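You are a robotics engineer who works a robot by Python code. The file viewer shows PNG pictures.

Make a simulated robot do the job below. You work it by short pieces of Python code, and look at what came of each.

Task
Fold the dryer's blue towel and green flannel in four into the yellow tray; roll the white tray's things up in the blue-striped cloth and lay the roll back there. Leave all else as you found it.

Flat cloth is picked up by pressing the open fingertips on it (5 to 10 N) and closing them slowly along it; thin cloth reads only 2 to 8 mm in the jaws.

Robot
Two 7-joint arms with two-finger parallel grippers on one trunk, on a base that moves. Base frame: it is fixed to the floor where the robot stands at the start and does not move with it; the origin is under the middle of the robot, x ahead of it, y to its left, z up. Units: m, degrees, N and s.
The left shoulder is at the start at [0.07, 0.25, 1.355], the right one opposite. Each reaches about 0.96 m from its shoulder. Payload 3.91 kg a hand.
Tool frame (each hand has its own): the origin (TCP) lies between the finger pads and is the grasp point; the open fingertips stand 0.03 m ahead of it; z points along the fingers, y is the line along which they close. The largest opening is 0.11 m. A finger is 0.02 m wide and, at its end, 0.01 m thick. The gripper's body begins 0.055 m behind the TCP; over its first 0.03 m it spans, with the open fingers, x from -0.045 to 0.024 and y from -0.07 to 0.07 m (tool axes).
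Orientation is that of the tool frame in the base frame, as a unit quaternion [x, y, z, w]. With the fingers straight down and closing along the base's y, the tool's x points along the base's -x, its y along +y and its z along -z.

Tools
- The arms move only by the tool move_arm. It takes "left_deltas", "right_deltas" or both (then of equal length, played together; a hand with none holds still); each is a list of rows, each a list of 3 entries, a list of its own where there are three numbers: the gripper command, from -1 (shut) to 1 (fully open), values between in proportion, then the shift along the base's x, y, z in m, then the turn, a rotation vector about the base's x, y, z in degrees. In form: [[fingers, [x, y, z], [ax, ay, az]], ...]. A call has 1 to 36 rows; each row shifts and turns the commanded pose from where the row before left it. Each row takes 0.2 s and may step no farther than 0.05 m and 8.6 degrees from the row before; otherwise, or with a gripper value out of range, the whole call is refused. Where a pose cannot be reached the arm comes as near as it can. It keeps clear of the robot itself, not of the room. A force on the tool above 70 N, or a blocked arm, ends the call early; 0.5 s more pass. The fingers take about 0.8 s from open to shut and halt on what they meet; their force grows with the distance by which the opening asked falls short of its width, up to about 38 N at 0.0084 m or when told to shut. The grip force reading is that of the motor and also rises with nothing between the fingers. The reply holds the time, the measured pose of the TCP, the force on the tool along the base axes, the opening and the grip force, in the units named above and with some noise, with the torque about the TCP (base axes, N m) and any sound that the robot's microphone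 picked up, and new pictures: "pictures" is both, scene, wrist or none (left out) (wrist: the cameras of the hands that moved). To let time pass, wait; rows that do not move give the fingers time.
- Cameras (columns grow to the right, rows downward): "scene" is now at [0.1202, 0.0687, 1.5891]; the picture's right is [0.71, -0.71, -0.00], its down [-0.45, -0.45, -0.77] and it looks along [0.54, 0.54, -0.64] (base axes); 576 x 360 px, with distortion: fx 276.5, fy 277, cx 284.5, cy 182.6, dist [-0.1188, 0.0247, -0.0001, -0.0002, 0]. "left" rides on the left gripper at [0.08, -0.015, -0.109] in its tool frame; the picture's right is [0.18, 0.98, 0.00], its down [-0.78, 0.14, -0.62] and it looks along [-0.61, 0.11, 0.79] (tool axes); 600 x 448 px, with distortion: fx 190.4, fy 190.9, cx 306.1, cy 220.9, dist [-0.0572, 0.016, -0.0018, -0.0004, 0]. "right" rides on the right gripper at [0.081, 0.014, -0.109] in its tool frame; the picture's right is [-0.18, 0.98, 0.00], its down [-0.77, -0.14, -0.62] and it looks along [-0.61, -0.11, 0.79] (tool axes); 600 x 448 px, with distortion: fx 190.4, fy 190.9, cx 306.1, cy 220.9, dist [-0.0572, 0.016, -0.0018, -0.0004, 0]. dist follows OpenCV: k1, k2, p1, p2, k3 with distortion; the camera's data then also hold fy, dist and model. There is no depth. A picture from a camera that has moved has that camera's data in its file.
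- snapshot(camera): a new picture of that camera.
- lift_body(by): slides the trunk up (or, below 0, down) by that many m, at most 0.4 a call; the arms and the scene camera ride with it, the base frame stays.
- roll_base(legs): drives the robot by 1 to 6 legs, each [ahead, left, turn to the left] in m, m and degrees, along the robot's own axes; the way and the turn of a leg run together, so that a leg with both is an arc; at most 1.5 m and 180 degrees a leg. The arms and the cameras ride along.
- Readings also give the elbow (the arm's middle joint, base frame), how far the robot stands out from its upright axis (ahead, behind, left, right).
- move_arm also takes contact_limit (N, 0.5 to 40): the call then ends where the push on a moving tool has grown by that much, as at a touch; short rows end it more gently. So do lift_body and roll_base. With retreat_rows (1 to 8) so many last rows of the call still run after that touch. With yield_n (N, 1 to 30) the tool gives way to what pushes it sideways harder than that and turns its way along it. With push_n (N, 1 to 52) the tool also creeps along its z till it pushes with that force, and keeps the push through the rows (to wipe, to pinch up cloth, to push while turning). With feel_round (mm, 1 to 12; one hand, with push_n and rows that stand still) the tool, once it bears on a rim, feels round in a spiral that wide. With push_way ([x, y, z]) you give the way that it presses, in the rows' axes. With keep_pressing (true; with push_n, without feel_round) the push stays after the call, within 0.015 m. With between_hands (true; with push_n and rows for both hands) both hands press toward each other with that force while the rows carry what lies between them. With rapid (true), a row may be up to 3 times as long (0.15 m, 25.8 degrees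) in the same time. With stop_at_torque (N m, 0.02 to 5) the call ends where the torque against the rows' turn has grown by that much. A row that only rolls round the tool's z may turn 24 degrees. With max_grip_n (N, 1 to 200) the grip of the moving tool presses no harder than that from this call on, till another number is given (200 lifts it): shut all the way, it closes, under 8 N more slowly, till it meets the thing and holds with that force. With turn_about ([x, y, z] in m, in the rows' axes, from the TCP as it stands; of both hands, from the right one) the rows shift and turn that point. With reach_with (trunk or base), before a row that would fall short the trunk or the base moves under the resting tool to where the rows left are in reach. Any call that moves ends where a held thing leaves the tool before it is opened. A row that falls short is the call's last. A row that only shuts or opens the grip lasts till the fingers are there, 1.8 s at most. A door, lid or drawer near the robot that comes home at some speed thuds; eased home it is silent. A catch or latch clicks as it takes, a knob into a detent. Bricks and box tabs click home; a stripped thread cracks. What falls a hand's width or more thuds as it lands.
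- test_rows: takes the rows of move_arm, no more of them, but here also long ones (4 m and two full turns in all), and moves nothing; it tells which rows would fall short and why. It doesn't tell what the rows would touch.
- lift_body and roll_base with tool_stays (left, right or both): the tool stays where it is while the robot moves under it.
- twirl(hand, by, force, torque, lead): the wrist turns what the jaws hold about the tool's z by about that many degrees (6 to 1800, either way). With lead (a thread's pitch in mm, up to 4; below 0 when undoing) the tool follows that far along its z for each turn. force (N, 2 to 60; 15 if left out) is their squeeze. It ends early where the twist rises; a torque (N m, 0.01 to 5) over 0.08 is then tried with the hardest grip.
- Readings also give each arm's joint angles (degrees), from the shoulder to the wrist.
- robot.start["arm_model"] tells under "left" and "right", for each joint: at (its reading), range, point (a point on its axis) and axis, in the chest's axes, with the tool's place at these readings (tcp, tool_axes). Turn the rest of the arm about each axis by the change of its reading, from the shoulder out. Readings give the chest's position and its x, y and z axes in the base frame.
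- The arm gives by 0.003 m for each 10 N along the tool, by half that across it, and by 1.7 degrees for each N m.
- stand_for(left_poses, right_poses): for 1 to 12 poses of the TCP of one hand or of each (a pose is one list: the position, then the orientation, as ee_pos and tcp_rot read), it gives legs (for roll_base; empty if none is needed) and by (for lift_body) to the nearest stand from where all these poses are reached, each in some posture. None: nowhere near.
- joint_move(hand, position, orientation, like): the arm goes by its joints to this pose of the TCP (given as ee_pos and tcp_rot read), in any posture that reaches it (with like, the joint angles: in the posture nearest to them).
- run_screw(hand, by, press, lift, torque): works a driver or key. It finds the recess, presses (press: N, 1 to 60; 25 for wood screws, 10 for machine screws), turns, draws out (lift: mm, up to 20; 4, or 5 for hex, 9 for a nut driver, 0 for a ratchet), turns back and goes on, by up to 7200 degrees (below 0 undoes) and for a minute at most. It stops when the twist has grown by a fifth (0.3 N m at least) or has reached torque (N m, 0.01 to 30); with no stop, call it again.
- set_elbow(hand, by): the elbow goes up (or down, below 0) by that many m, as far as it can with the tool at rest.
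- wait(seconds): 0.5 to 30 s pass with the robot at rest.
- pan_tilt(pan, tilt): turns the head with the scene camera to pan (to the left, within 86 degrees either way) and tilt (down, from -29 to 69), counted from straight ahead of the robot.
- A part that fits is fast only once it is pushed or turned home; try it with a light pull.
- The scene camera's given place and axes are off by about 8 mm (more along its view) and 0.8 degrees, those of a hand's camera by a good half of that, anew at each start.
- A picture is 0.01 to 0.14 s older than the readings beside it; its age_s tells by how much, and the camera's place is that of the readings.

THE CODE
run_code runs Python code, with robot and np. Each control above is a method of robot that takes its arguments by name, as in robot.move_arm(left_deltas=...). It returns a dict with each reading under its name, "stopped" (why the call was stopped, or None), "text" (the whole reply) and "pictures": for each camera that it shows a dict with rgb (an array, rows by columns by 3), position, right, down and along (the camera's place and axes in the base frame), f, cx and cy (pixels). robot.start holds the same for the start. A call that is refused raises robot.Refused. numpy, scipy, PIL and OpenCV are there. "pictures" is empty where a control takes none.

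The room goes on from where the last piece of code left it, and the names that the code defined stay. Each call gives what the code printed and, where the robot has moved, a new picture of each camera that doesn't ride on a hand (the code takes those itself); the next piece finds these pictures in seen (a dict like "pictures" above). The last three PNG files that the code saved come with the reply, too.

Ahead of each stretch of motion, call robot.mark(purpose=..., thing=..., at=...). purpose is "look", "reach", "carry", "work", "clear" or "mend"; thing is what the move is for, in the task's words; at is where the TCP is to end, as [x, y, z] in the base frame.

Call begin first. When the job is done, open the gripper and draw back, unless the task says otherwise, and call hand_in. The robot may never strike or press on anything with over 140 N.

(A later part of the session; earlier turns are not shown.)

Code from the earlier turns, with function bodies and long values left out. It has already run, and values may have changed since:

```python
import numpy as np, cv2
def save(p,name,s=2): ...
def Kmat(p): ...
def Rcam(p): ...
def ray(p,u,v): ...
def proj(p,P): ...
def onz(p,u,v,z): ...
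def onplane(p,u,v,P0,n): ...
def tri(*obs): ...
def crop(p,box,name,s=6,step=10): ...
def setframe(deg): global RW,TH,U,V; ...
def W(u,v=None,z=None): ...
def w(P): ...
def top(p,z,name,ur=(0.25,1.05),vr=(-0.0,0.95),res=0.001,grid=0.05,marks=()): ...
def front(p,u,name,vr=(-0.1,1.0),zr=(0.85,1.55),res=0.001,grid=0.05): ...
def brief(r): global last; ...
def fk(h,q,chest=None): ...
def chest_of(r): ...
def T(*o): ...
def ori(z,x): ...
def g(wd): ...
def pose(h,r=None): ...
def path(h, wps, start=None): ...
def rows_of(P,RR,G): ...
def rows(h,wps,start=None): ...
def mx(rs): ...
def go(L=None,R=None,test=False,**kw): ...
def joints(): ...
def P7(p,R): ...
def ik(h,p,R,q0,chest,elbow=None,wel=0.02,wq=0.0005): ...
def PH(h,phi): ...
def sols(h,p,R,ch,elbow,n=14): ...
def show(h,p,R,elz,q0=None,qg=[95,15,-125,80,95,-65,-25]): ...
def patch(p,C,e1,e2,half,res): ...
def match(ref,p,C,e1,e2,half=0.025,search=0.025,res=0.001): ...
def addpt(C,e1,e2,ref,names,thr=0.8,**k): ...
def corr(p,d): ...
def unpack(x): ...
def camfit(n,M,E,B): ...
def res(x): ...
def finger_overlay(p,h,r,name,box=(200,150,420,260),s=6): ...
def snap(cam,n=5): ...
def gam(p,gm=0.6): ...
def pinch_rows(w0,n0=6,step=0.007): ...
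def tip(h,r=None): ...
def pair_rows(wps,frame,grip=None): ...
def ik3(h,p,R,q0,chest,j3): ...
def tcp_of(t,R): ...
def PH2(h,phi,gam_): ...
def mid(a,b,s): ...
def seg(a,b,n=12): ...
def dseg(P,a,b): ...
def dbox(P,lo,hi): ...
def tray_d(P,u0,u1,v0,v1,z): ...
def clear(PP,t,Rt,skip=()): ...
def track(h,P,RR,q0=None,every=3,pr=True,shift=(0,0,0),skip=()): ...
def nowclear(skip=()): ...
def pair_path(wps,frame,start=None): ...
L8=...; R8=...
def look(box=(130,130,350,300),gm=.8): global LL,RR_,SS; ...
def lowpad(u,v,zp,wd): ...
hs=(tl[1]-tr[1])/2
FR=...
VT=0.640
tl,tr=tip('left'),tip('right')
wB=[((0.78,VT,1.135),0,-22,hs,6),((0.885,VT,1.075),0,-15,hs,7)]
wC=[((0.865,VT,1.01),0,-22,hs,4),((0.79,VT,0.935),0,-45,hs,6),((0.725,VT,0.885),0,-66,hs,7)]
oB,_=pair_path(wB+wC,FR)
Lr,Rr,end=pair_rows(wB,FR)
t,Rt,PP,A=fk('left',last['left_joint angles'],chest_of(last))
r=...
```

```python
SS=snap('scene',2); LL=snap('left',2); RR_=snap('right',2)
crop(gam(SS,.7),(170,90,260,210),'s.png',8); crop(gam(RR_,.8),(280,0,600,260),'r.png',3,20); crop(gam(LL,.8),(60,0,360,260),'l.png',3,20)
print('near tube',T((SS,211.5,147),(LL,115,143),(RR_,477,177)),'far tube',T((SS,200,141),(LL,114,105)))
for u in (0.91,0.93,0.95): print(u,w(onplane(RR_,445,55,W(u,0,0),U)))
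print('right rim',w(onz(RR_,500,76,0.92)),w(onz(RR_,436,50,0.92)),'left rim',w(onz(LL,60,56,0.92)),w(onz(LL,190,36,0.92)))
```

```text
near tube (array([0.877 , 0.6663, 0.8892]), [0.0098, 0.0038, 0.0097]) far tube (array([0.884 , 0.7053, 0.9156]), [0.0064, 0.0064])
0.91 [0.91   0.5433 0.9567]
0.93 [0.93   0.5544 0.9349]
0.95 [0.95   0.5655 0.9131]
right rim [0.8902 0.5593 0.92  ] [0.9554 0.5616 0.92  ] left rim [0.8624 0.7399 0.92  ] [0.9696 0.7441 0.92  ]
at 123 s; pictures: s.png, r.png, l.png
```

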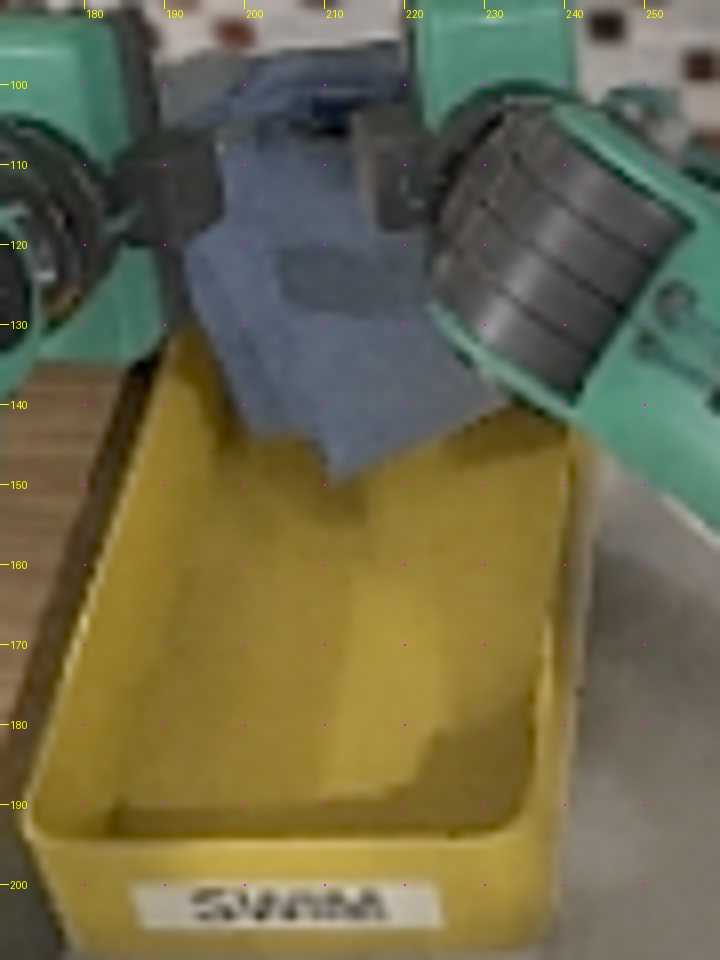

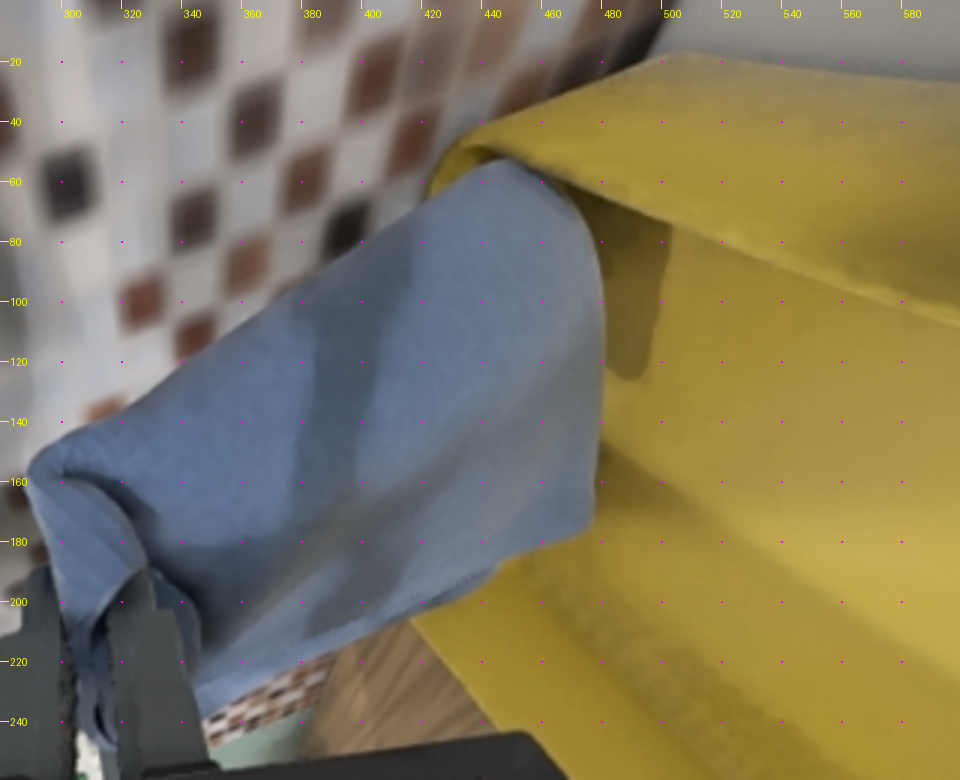

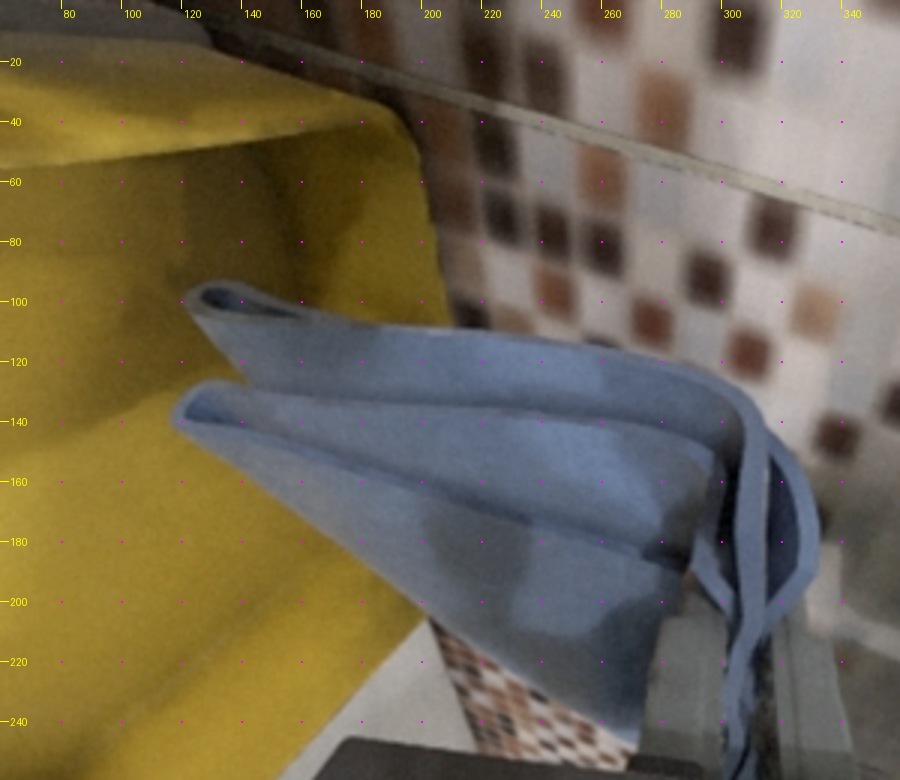

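```python
VT=0.647
wC=[((0.888,VT,1.048),3,-15,hs,3),((0.86,VT,1.012),3,-22,hs,4),((0.785,VT,0.94),2,-48,hs,7),((0.712,VT,0.884),0,-70,hs,7)]
oB,_=pair_path(wC,FR)
for h in('left','right'): track(h,*oB[h],every=7)
Lr,Rr,end=pair_rows(wC,FR); go(Lr,Rr,test=True)
robot.mark(purpose='carry',thing='blue towel',at=list(W(0.70,0.69,0.91)))
r=go(Lr,Rr,contact_limit=8); FR['cur']=list(end); joints(); nowclear(); look((150,110,270,230))
```

```text
left 7 [  30    5    2   85   20  -48 -100] 0.000 el [0.31 0.71 0.95] [(0.013, 'cam', 'kettle'), (0.04, 'fore', 'counter')]
left 14 [ 28   6   2  89  18 -76 -93] 0.000 el [0.3  0.72 0.94] [(0.026, 'cam', 'kettle'), (0.035, 'body', 'yellow')]
left 21 [ 27   7   1  88  20 -96 -89] 0.000 el [0.3  0.73 0.94] [(0.023, 'body', 'yellow'), (0.03, 'fore', 'counter')]
  worst (0.013, 'cam', 'kettle')
right 7 [ 55  -8 -55  54   0 -33 -41] 0.000 el [0.42 0.25 1.07] [(0.043, 'body', 'green'), (0.043, 'body', 'striped')]
right 14 [ 52  -7 -55  61  22 -55 -46] 0.000 el [0.41 0.25 1.05] [(0.025, 'body', 'yellow'), (0.077, 'neck', 'yellow')]
right 21 [ 49  -9 -52  61  33 -70 -45] 0.000 el [0.39 0.25 1.03] [(0.017, 'body', 'yellow'), (0.048, 'neck', 'yellow')]
  worst (0.015, 'body', 'yellow')
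[(np.float64(0.0135), np.float64(4.19), 21), (np.float64(0.0138), np.float64(4.19), 21)]
every row is in reach
t=133.5 stopped=None
 left room [0.7011 0.6911 0.9122] F [ 1.  -0.1 -0.2] w=0.0089 g=37.6
 right room [0.7029 0.5979 0.9114] F [ 0.2  0.  -0.4] w=0.0089 g=37.0
left [27.0, 6.0, 1.8, 89.5, 18.6, -96.1, -90.0] elbow [0.2923 0.7215 0.941 ]
right [48.6, -8.3, -52.6, 62.4, 32.1, -70.0, -43.5] elbow [0.3929 0.252  1.0349]
chest [0.0266 0.4335 1.2862]
left [(0.027, 'body', 'yellow'), (0.035, 'fore', 'counter'), (0.049, 'upper', 'counter')]
right [(0.022, 'body', 'yellow'), (0.053, 'neck', 'yellow'), (0.071, 'cam', 'yellow')]
at 134 s; pictures: scene, l.png, r.png, s.png
```

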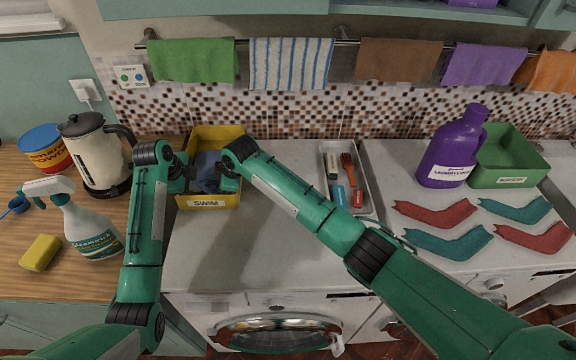

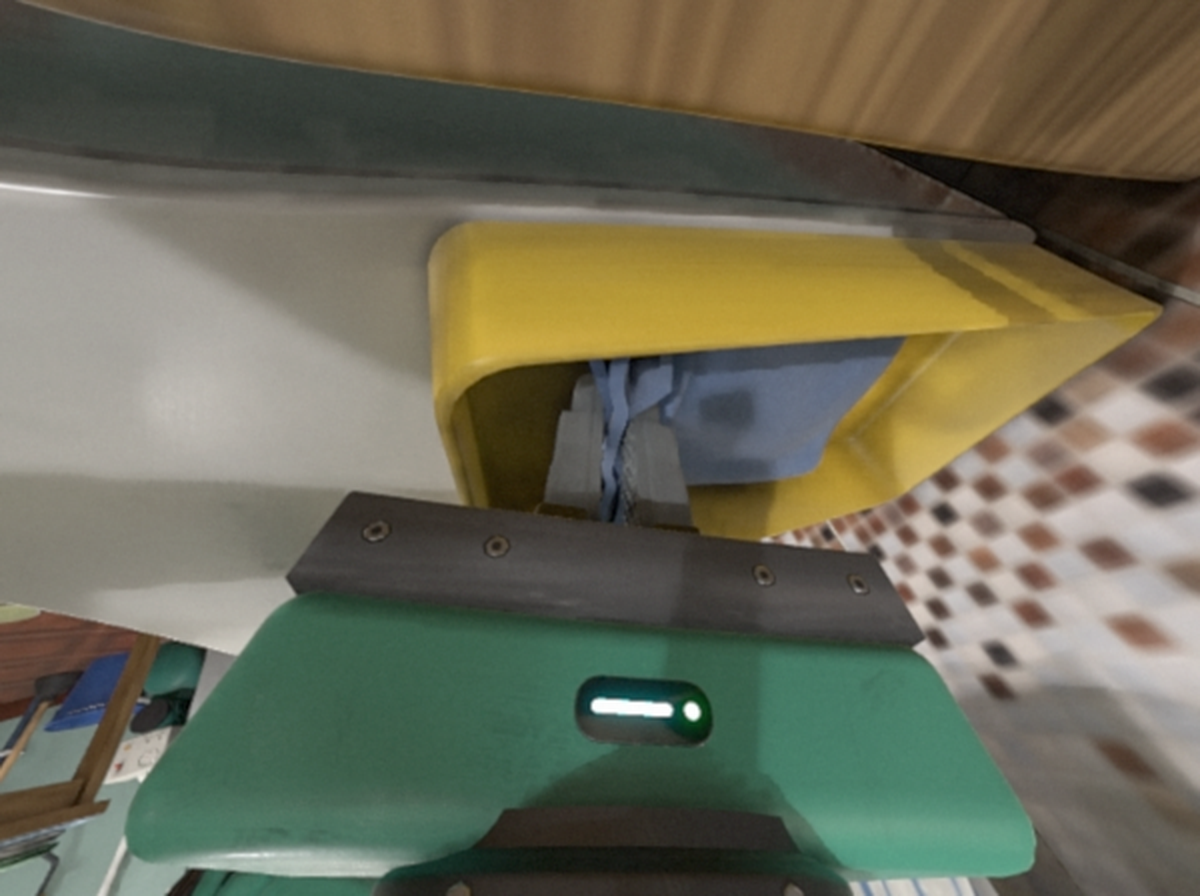

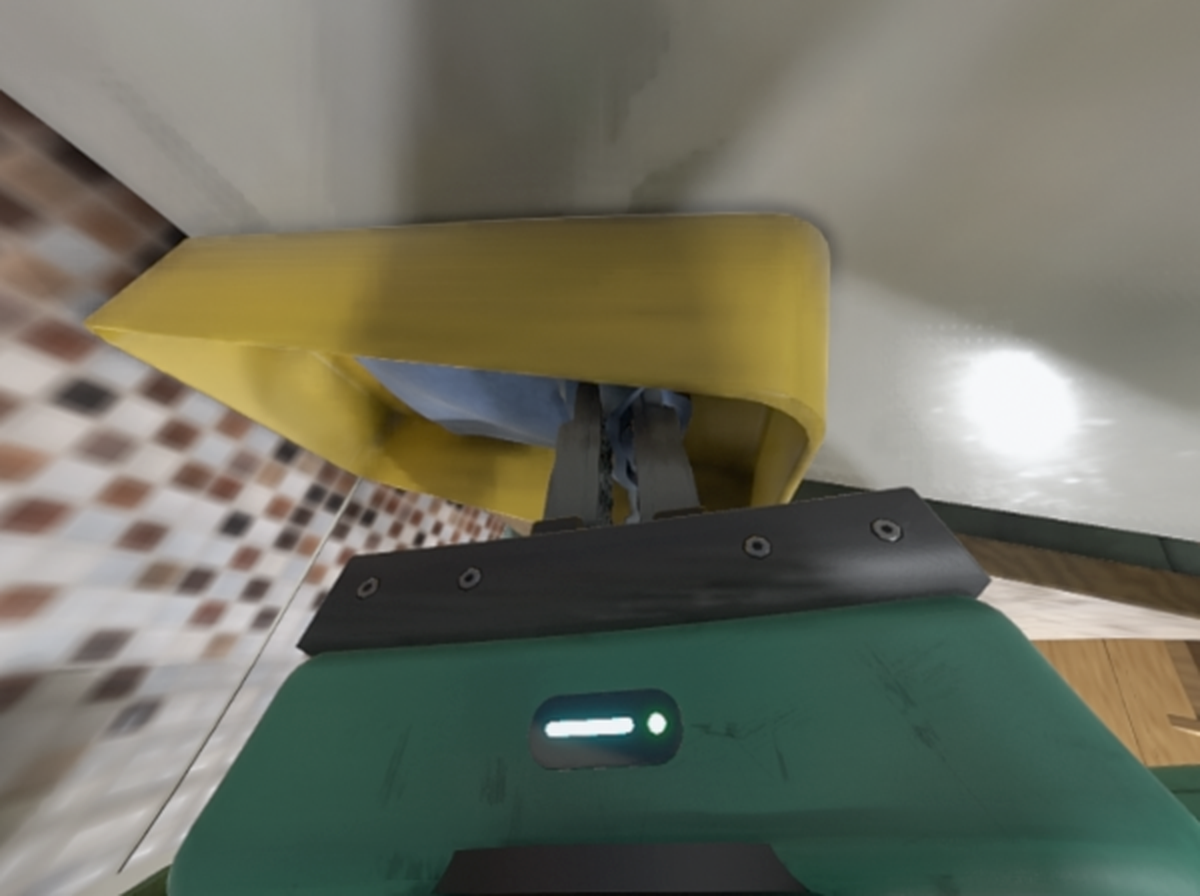

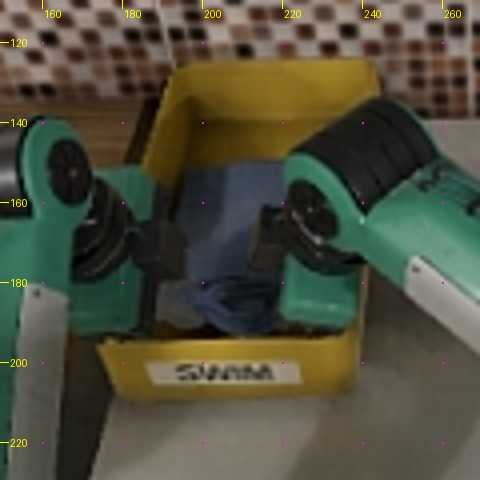

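```python
robot.mark(purpose='clear',thing='blue towel',at=list(W(0.69,0.69,0.98)))
wD=[((0.708,VT,0.882),0,-66,hs,2),((0.706,VT,0.886),0,-66,hs,2),((0.697,VT,0.915),0,-68,hs,3),((0.70,VT,0.955),0,-66,hs,2)]
Lr,Rr,end=pair_rows(wD,FR,grip=([0,2,4,9],[-1,-1,g(0.024),g(0.028)])); r=go(Lr,Rr); FR['cur']=list(end)
FL_=PH2('left',35,-20); FR_=PH2('right',35,20)
Rl=pose('left')[1]; Rr_=pose('right')[1]
wl=[(tcp_of((0.745,0.71,1.06),mid(Rl,FL_,0.5)),mid(Rl,FL_,0.5),g(0.04),8),(tcp_of((0.812,0.735,1.145),FL_),FL_,g(0.05),8)]
wr=[(tcp_of((0.745,0.585,1.055),mid(Rr_,FR_,0.5)),mid(Rr_,FR_,0.5),g(0.04),8),(tcp_of((0.815,0.585,1.135),FR_),FR_,g(0.05),8)]
PL=path('left',wl); PR=path('right',wr); track('left',*PL[:2],every=4); track('right',*PR[:2],every=4); go(rows_of(*PL),rows_of(*PR),test=True)
look((150,110,270,230))
```

```text
t=136.5 stopped=None
 left room [0.6885 0.6917 0.9817] F [ 0.5  0.1 -0.1] w=0.0270 g=0.2
 right room [0.6883 0.5984 0.9805] F [-0.3 -0.1 -0.3] w=0.0273 g=0.1
left 4 [ 22   5   3 109  11 -82 -86] 0.000 el [0.26 0.71 0.92] [(0.057, 'fore', 'counter'), (0.071, 'cam', 'spray')]
left 8 [ 17   0   3 111  -2 -54 -82] 0.000 el [0.23 0.68 0.91] [(0.066, 'cam', 'spray'), (0.078, 'fore', 'counter')]
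left 12 [ 18 -10   9 103 -17 -20 -79] 0.000 el [0.23 0.61 0.92] [(0.077, 'fore', 'dryer'), (0.083, 'cam', 'spray')]
left 16 [ 30 -21  25  82 -21  21 -87] 0.000 el [0.3  0.54 0.97] [(0.057, 'fore', 'yellow'), (0.06, 'neck', 'yellow')]
  worst (0.043, 'fore', 'counter')
right 4 [ 48  -1 -58  85  11 -67 -35] 0.000 el [0.39 0.2  1.03] [(0.087, 'body', 'yellow'), (0.107, 'upper', 'dryer')]
right 8 [ 46   1 -61  87 -15 -53 -29] 0.000 el [0.38 0.19 1.01] [(0.088, 'body', 'yellow'), (0.096, 'upper', 'dryer')]
right 12 [ 45   0 -61  78 -53 -38  -9] 0.000 el [0.38 0.2  1.01] [(0.083, 'body', 'yellow'), (0.091, 'upper', 'dryer')]
right 16 [ 55  -3 -73  56 -93 -48  33] 0.000 el [0.42 0.22 1.06] [(0.06, 'fore', 'yellow'), (0.063, 'neck', 'yellow')]
  worst (0.06, 'fore', 'yellow')
[(np.float64(0.0134), np.float64(6.58), 16), (np.float64(0.0131), np.float64(6.33), 16)]
every row is in reach
at 137 s; pictures: scene, l.png, r.png, s.png
```

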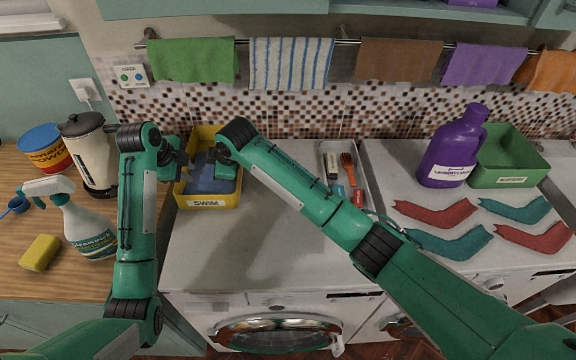

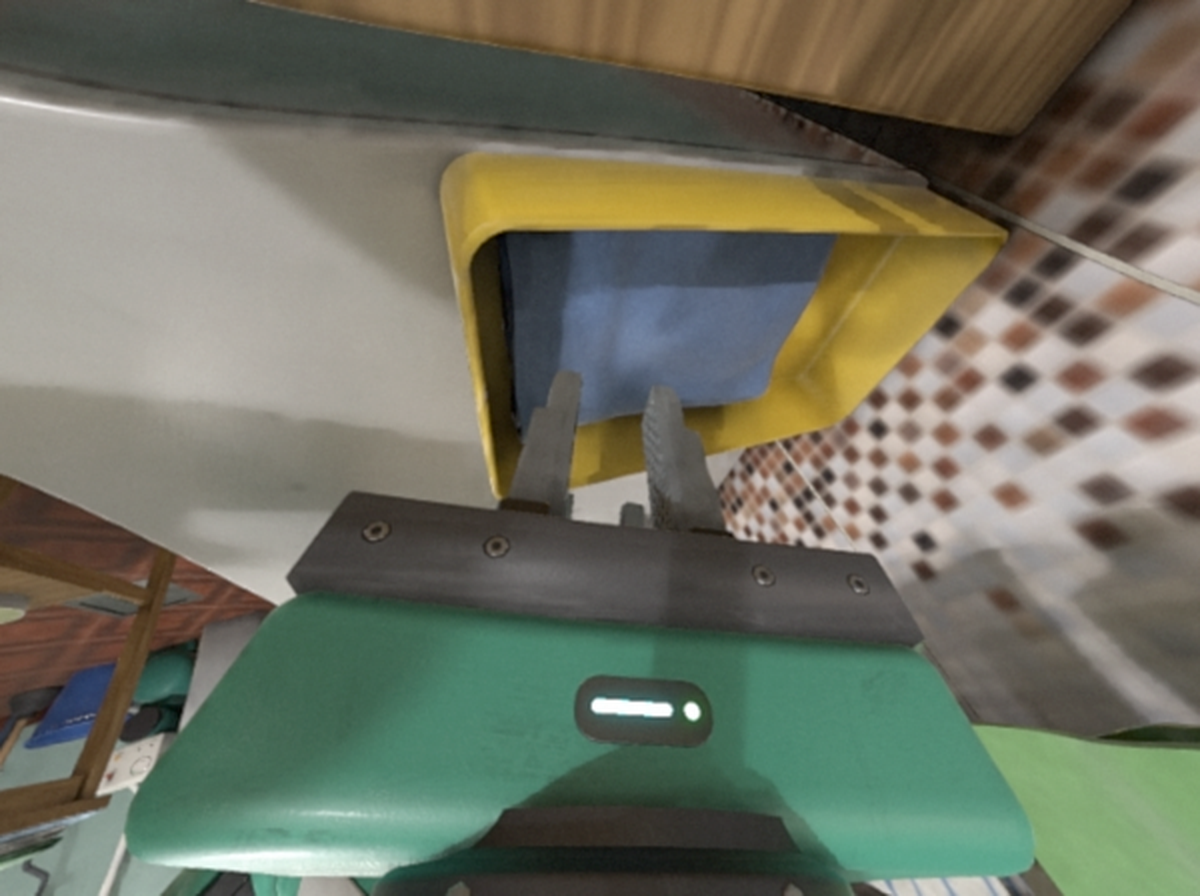

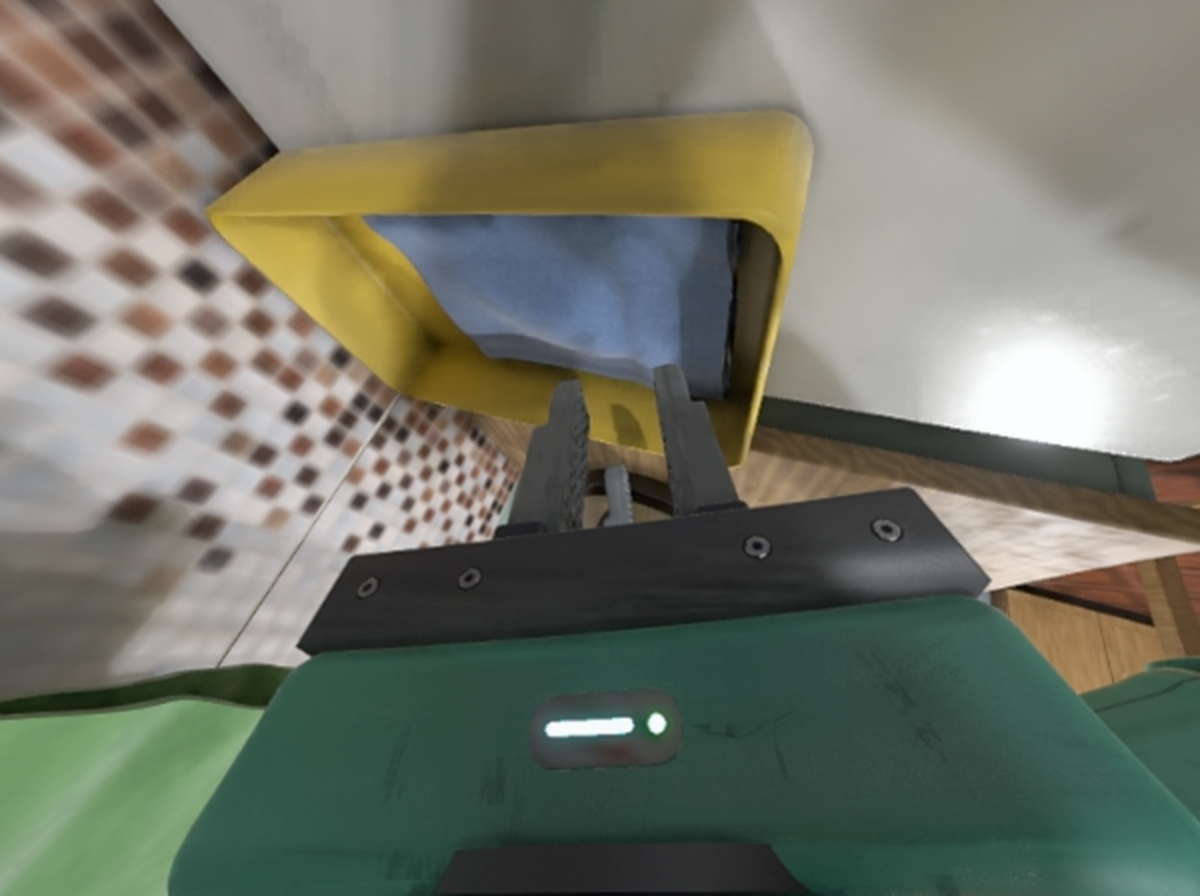

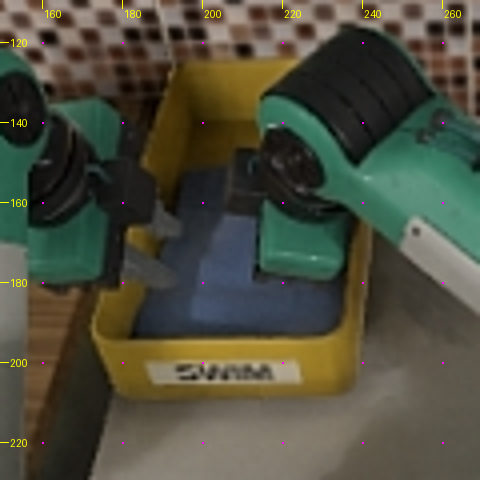

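```python
robot.mark(purpose='reach',thing='green flannel',at=list(W(0.86,0.73,1.14)))
La,Ra=LL,RR_
r=go(rows_of(*PL),rows_of(*PR)); joints(); nowclear(); look((130,20,290,230))
```

```text
t=141.9 stopped=None
 left room [0.7886 0.7254 1.1288] F [ 0.5  0.5 -0.1] w=0.0502 g=0.0
 right room [0.7923 0.5735 1.1182] F [-0.6 -0.3 -0.5] w=0.0483 g=0.0
left [26.1, 7.6, -11.9, 83.4, -109.7, -36.0, 29.6] elbow [0.2861 0.7279 0.9372]
right [52.4, -3.3, -67.1, 57.3, -99.1, -44.4, 33.2] elbow [0.4096 0.2192 1.049 ]
chest [0.0268 0.4333 1.2853]
left [(0.033, 'fore', 'counter'), (0.049, 'upper', 'counter'), (0.055, 'fore', 'dryer')]
right [(0.064, 'fore', 'yellow'), (0.067, 'neck', 'yellow'), (0.074, 'body', 'yellow')]
at 142 s; pictures: scene, l.png, r.png, s.png
```

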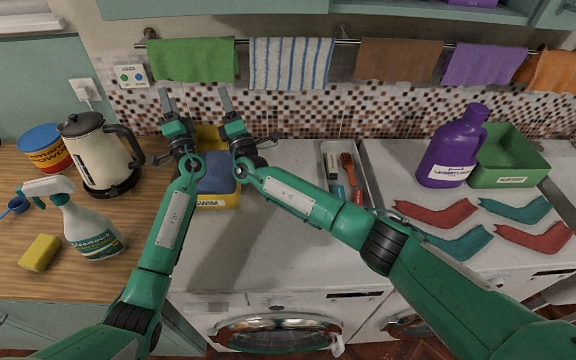

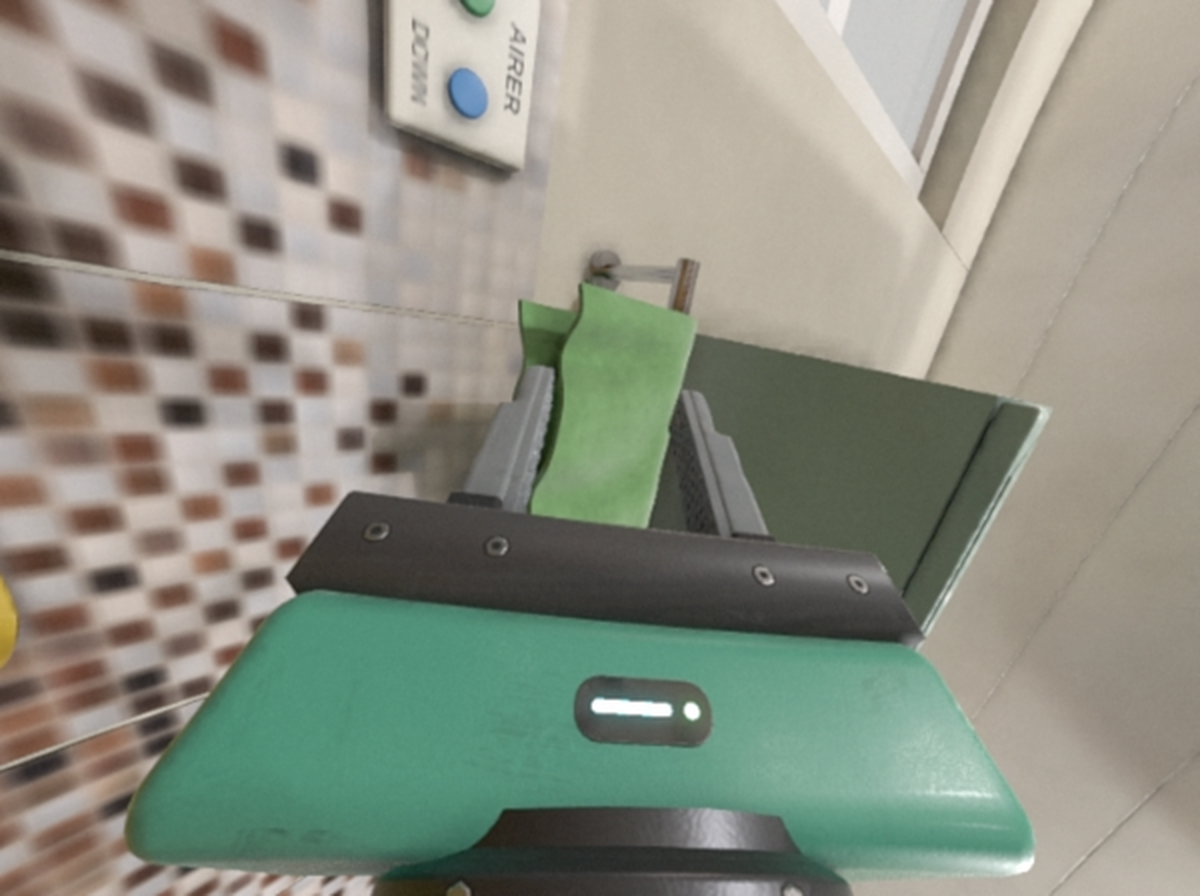

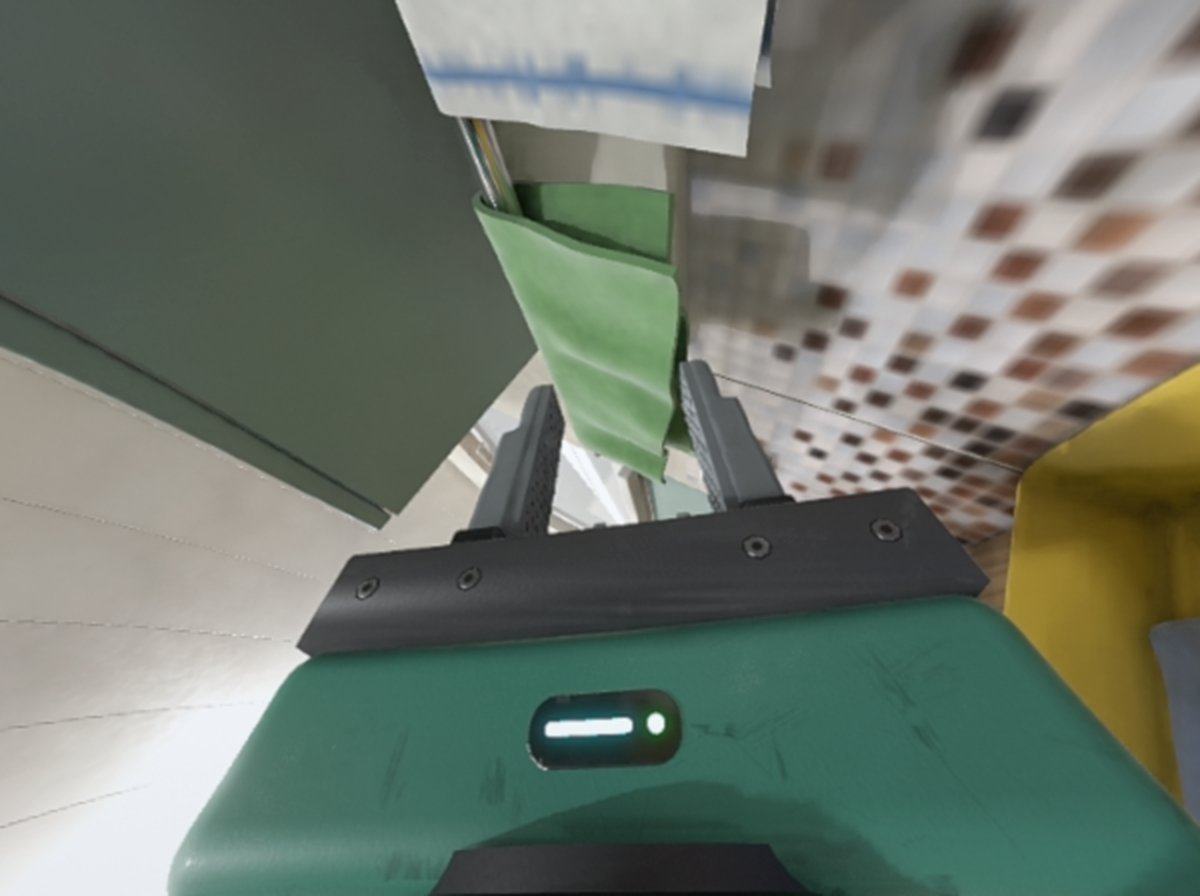

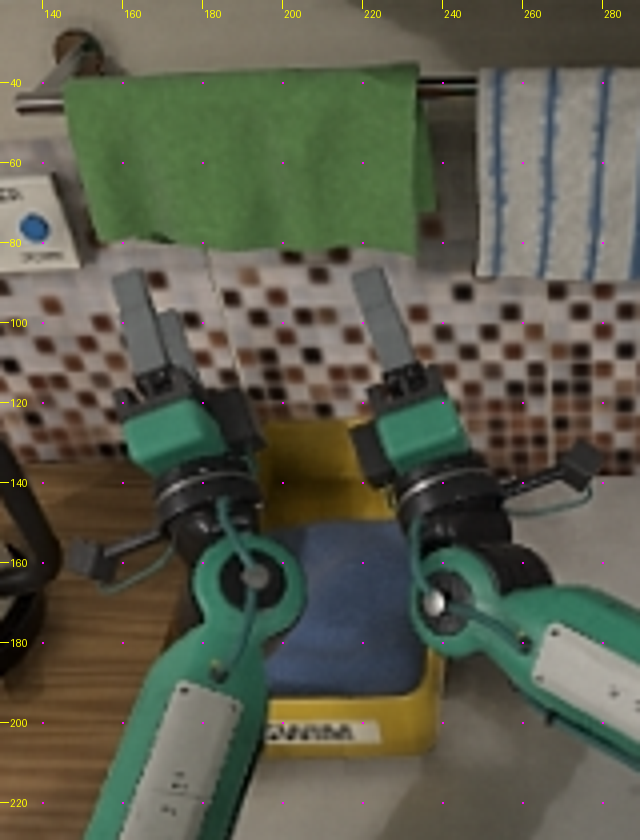

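```python
Lg,Rg_,Sg=snap('left',10),snap('right',10),snap('scene',10)
crop(gam(Sg,.8),(140,55,250,100),'s.png',10,5); crop(gam(Lg,.7),(240,125,360,270),'l.png',7); crop(gam(Rg_,.7),(230,80,370,250),'r.png',6)
```

```text
at 142 s; pictures: s.png, l.png, r.png
```

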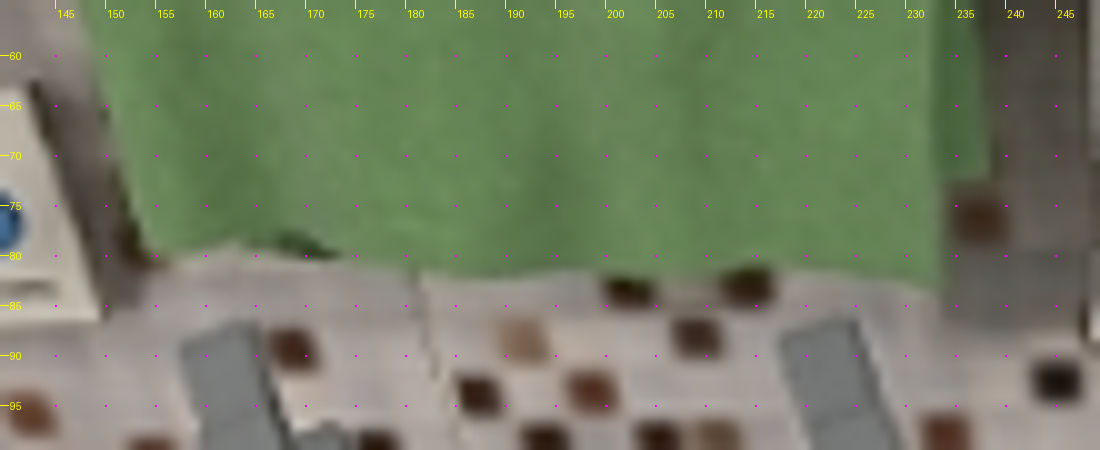

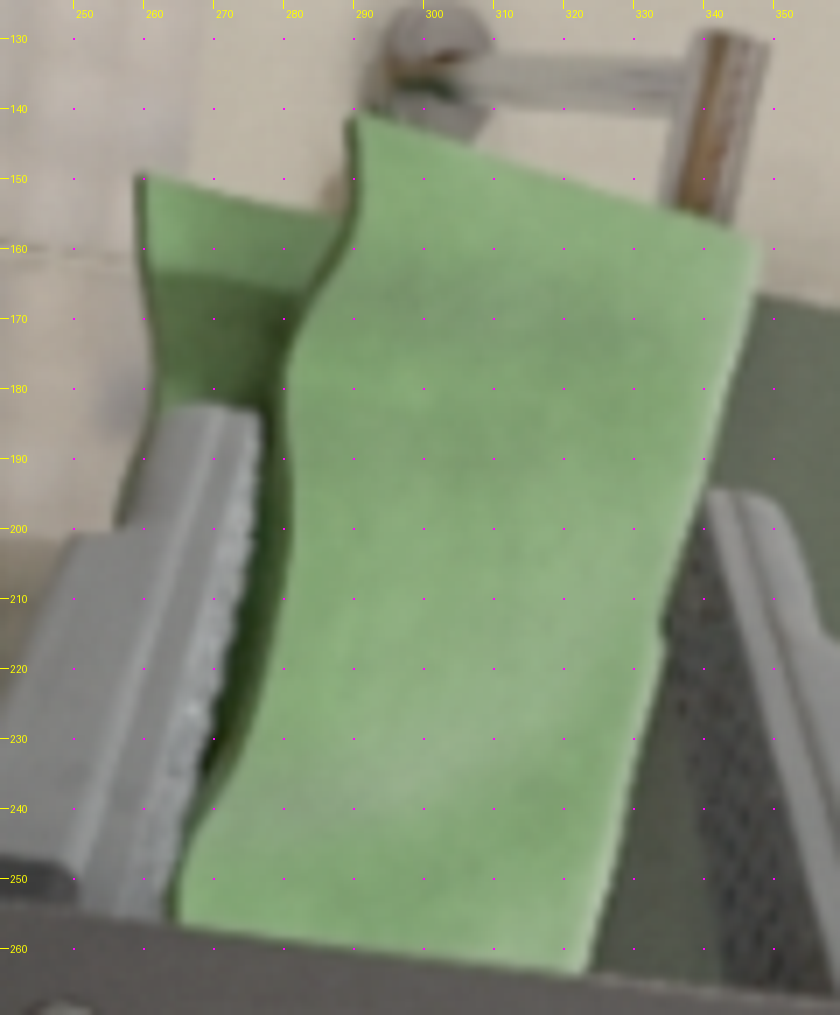

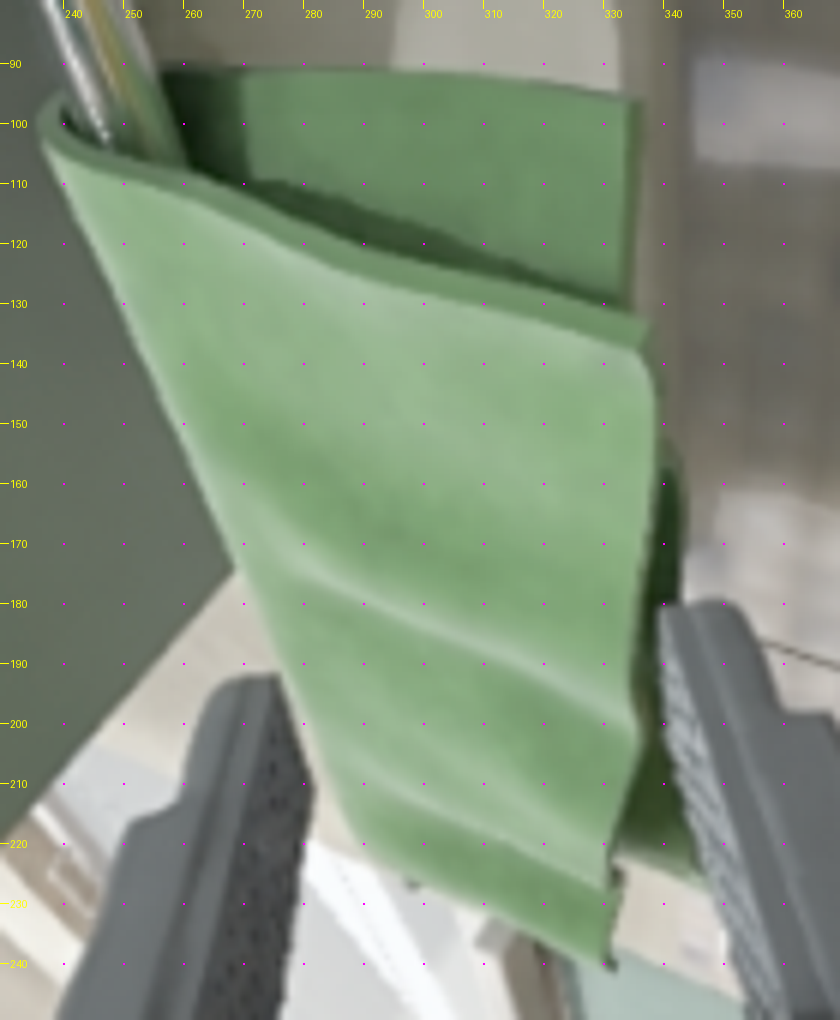

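```python
def dense(pl,n=200):
    pl=np.array(pl,float); s=np.r_[0,np.cumsum(np.linalg.norm(np.diff(pl,axis=0),axis=1))]; t=np.linspace(0,s[-1],n)
    return np.stack([np.interp(t,s,pl[:,0]),np.interp(t,s,pl[:,1])],1)
def curve(pa,pts,pb,pl,ur=(0.83,0.93)):
    D=dense(pl); out=[]
    for uv in pts:
        us=np.linspace(*ur,201); P=np.array([onplane(pa,*uv,W(u,0,0),U) for u in us]); q=proj(pb,P)
        d=np.min(np.linalg.norm(q[:,None]-D[None],axis=2),1); i=d.argmin(); out.append(np.r_[w(P[i]),d[i]])
    return np.array(out)
sE=[(154,80),(158,79.5),(162,78.7),(168,78),(172,79.5),(178,81),(184,82),(190,82.2),(196,81.5),(203,82),(210,82),(216,81),(222,81.5),(228,82.5),(233,83.3)]
lE=[(289.5,141),(289.7,155),(287,162),(282.5,169),(280,177),(279.7,186),(280.5,198),(279,210),(276,224),(272,233),(266,243),(264,254)]
rE=[(337,134),(338.6,146),(338,160),(336,180),(334.6,194),(336,202),(333,214),(331,224),(332,232),(331,241)]
print('S-L'); print(curve(Sg,sE,Lg,lE)); print('S-R'); print(curve(Sg,sE,Rg_,rE))
print('front BL',T((Sg,154,80),(Lg,289.5,141),(Rg_,331,241)),'front BR',T((Sg,233,83.3),(Rg_,337,134)))
print('back BL',T((Lg,259,149.5),(L8,403.5,83),(R8,245.5,148)),'back BR',T((Sg,238.5,72),(Rg_,336,96)))
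print('top R',T((Sg,234,35),(Rg_,236,99)),'top L',T((Sg,145.5,39.5),(Lg,348,159)))
print('striped BL',T((Sg,249,88.5),(Rg_,372.5,77.5)))
```

```text
S-L
[[ 0.8655  0.7796  1.1564  0.0934]
 [ 0.8645  0.7673  1.1579  0.2724]
 [ 0.8695  0.7576  1.1574  0.2684]
 [ 0.875   0.7424  1.1561  0.215 ]
 [ 0.8685  0.7295  1.1545  0.1688]
 [ 0.863   0.7115  1.1523  0.2806]
 [ 0.861   0.6947  1.1499  0.2479]
 [ 0.865   0.6795  1.1467  0.308 ]
 [ 0.871   0.6643  1.1453  0.2046]
 [ 0.874   0.6458  1.1417  6.1336]
 [ 0.8815  0.6282  1.1374 18.5615]
 [ 0.8905  0.6129  1.1355 27.1233]
 [ 0.8965  0.5974  1.1305 37.4416]
 [ 0.9015  0.5815  1.1245 48.2002]
 [ 0.9055  0.568   1.1197 56.8764]]
S-R
[[0.871  0.7823 1.1536 0.2361]
 [0.8735 0.7715 1.1534 0.111 ]
 [0.875  0.7601 1.1546 0.2627]
 [0.8775 0.7435 1.1549 0.167 ]
 [0.8735 0.7316 1.152  0.2001]
 [0.871  0.7147 1.1482 0.2398]
 [0.87   0.6981 1.1452 0.1284]
 [0.872  0.682  1.1431 0.1886]
 [0.875  0.6656 1.1432 0.2263]
 [0.874  0.6458 1.1417 0.1976]
 [0.8755 0.6265 1.1405 0.0788]
 [0.8805 0.6104 1.1407 0.1127]
 [0.88   0.5937 1.1391 0.2326]
 [0.8765 0.5765 1.1376 0.2402]
 [0.872  0.5619 1.1374 5.4692]]
front BL (array([0.8627, 0.7811, 1.1533]), [0.0044, 0.0008, 0.0048]) front BR (array([0.8716, 0.5638, 1.1361]), [0.0022, 0.0022])
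back BL (array([0.8933, 0.7696, 1.1381]), [0.0014, 0.0044, 0.0037]) back BR (array([0.9057, 0.5507, 1.1532]), [0.0024, 0.0024])
top R (array([0.8808, 0.5505, 1.2639]), [0.0044, 0.0044]) top L (array([0.8774, 0.7759, 1.2633]), [0.0021, 0.0021])
striped BL (array([0.883 , 0.5224, 1.1135]), [0.0027, 0.0027])
at 142 s; pictures: none, as the robot has not moved
```

```python
a35=np.radians(35); nup=np.array([-np.sin(a35),0,np.cos(a35)]); dfw=np.array([np.cos(a35),0,np.sin(a35)])
def lowtip(R,p,wd): return tcp_of(np.array(p)+nup*wd/2,R)
eL=np.array([0.870,0.752,1.156]); eR=np.array([0.879,0.593,1.139])
tL=eL+0.021*dfw; tR=eR+0.021*dfw
wl=[(lowtip(FL_,tL-0.008*nup-0.04*dfw+[0,-0.006,0],0.042),FL_,g(0.042),4),(lowtip(FL_,tL-0.007*nup+[0,0.004,0],0.042),FL_,g(0.042),6)]
wr=[(lowtip(FR_,tR-0.008*nup-0.04*dfw+[0,-0.004,0],0.042),FR_,g(0.042),4),(lowtip(FR_,tR-0.007*nup+[0,0.004,0],0.042),FR_,g(0.042),6)]
PL=path('left',wl); PR=path('right',wr); track('left',*PL[:2],every=10,skip=('green',)); track('right',*PR[:2],every=10,skip=('green',)); go(rows_of(*PL),rows_of(*PR),test=True)
r=go(rows_of(*PL),rows_of(*PR)); joints(); nowclear(('green',)); look((130,20,290,150))
```

```text
left 10 [  37    9  -13   70 -110  -35   35] 0.000 el [0.35 0.74 0.98] [(0.02, 'cam', 'kettle'), (0.032, 'upper', 'counter')]
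  worst (0.02, 'cam', 'kettle')
right 10 [  64  -14  -71   30 -104  -46   52] 0.000 el [0.44 0.29 1.12] [(0.022, 'body', 'striped'), (0.029, 'cam', 'striped')]
  worst (0.022, 'body', 'striped')
[(np.float64(0.0107), np.float64(0.11), 10), (np.float64(0.0118), np.float64(0.14), 10)]
every row is in reach
t=145.0 stopped=None
 left room [0.8563 0.7455 1.163 ] F [ 0.4  0.3 -0.3] w=0.0410 g=0.0
 right room [0.8648 0.5872 1.1462] F [-0.2 -0.6 -0.5] w=0.0424 g=0.0
left [37.3, 9.3, -13.6, 70.8, -109.7, -35.8, 34.8] elbow [0.3489 0.7393 0.9831]
right [63.0, -12.6, -70.0, 33.1, -102.5, -45.5, 49.3] elbow [0.4375 0.2834 1.116 ]
chest [0.0274 0.4337 1.2855]
left [(0.023, 'cam', 'kettle'), (0.031, 'upper', 'counter'), (0.036, 'fore', 'counter')]
right [(0.023, 'body', 'striped'), (0.033, 'cam', 'striped'), (0.053, 'neck', 'striped')]
at 145 s; pictures: scene, l.png, r.png, s.png
```

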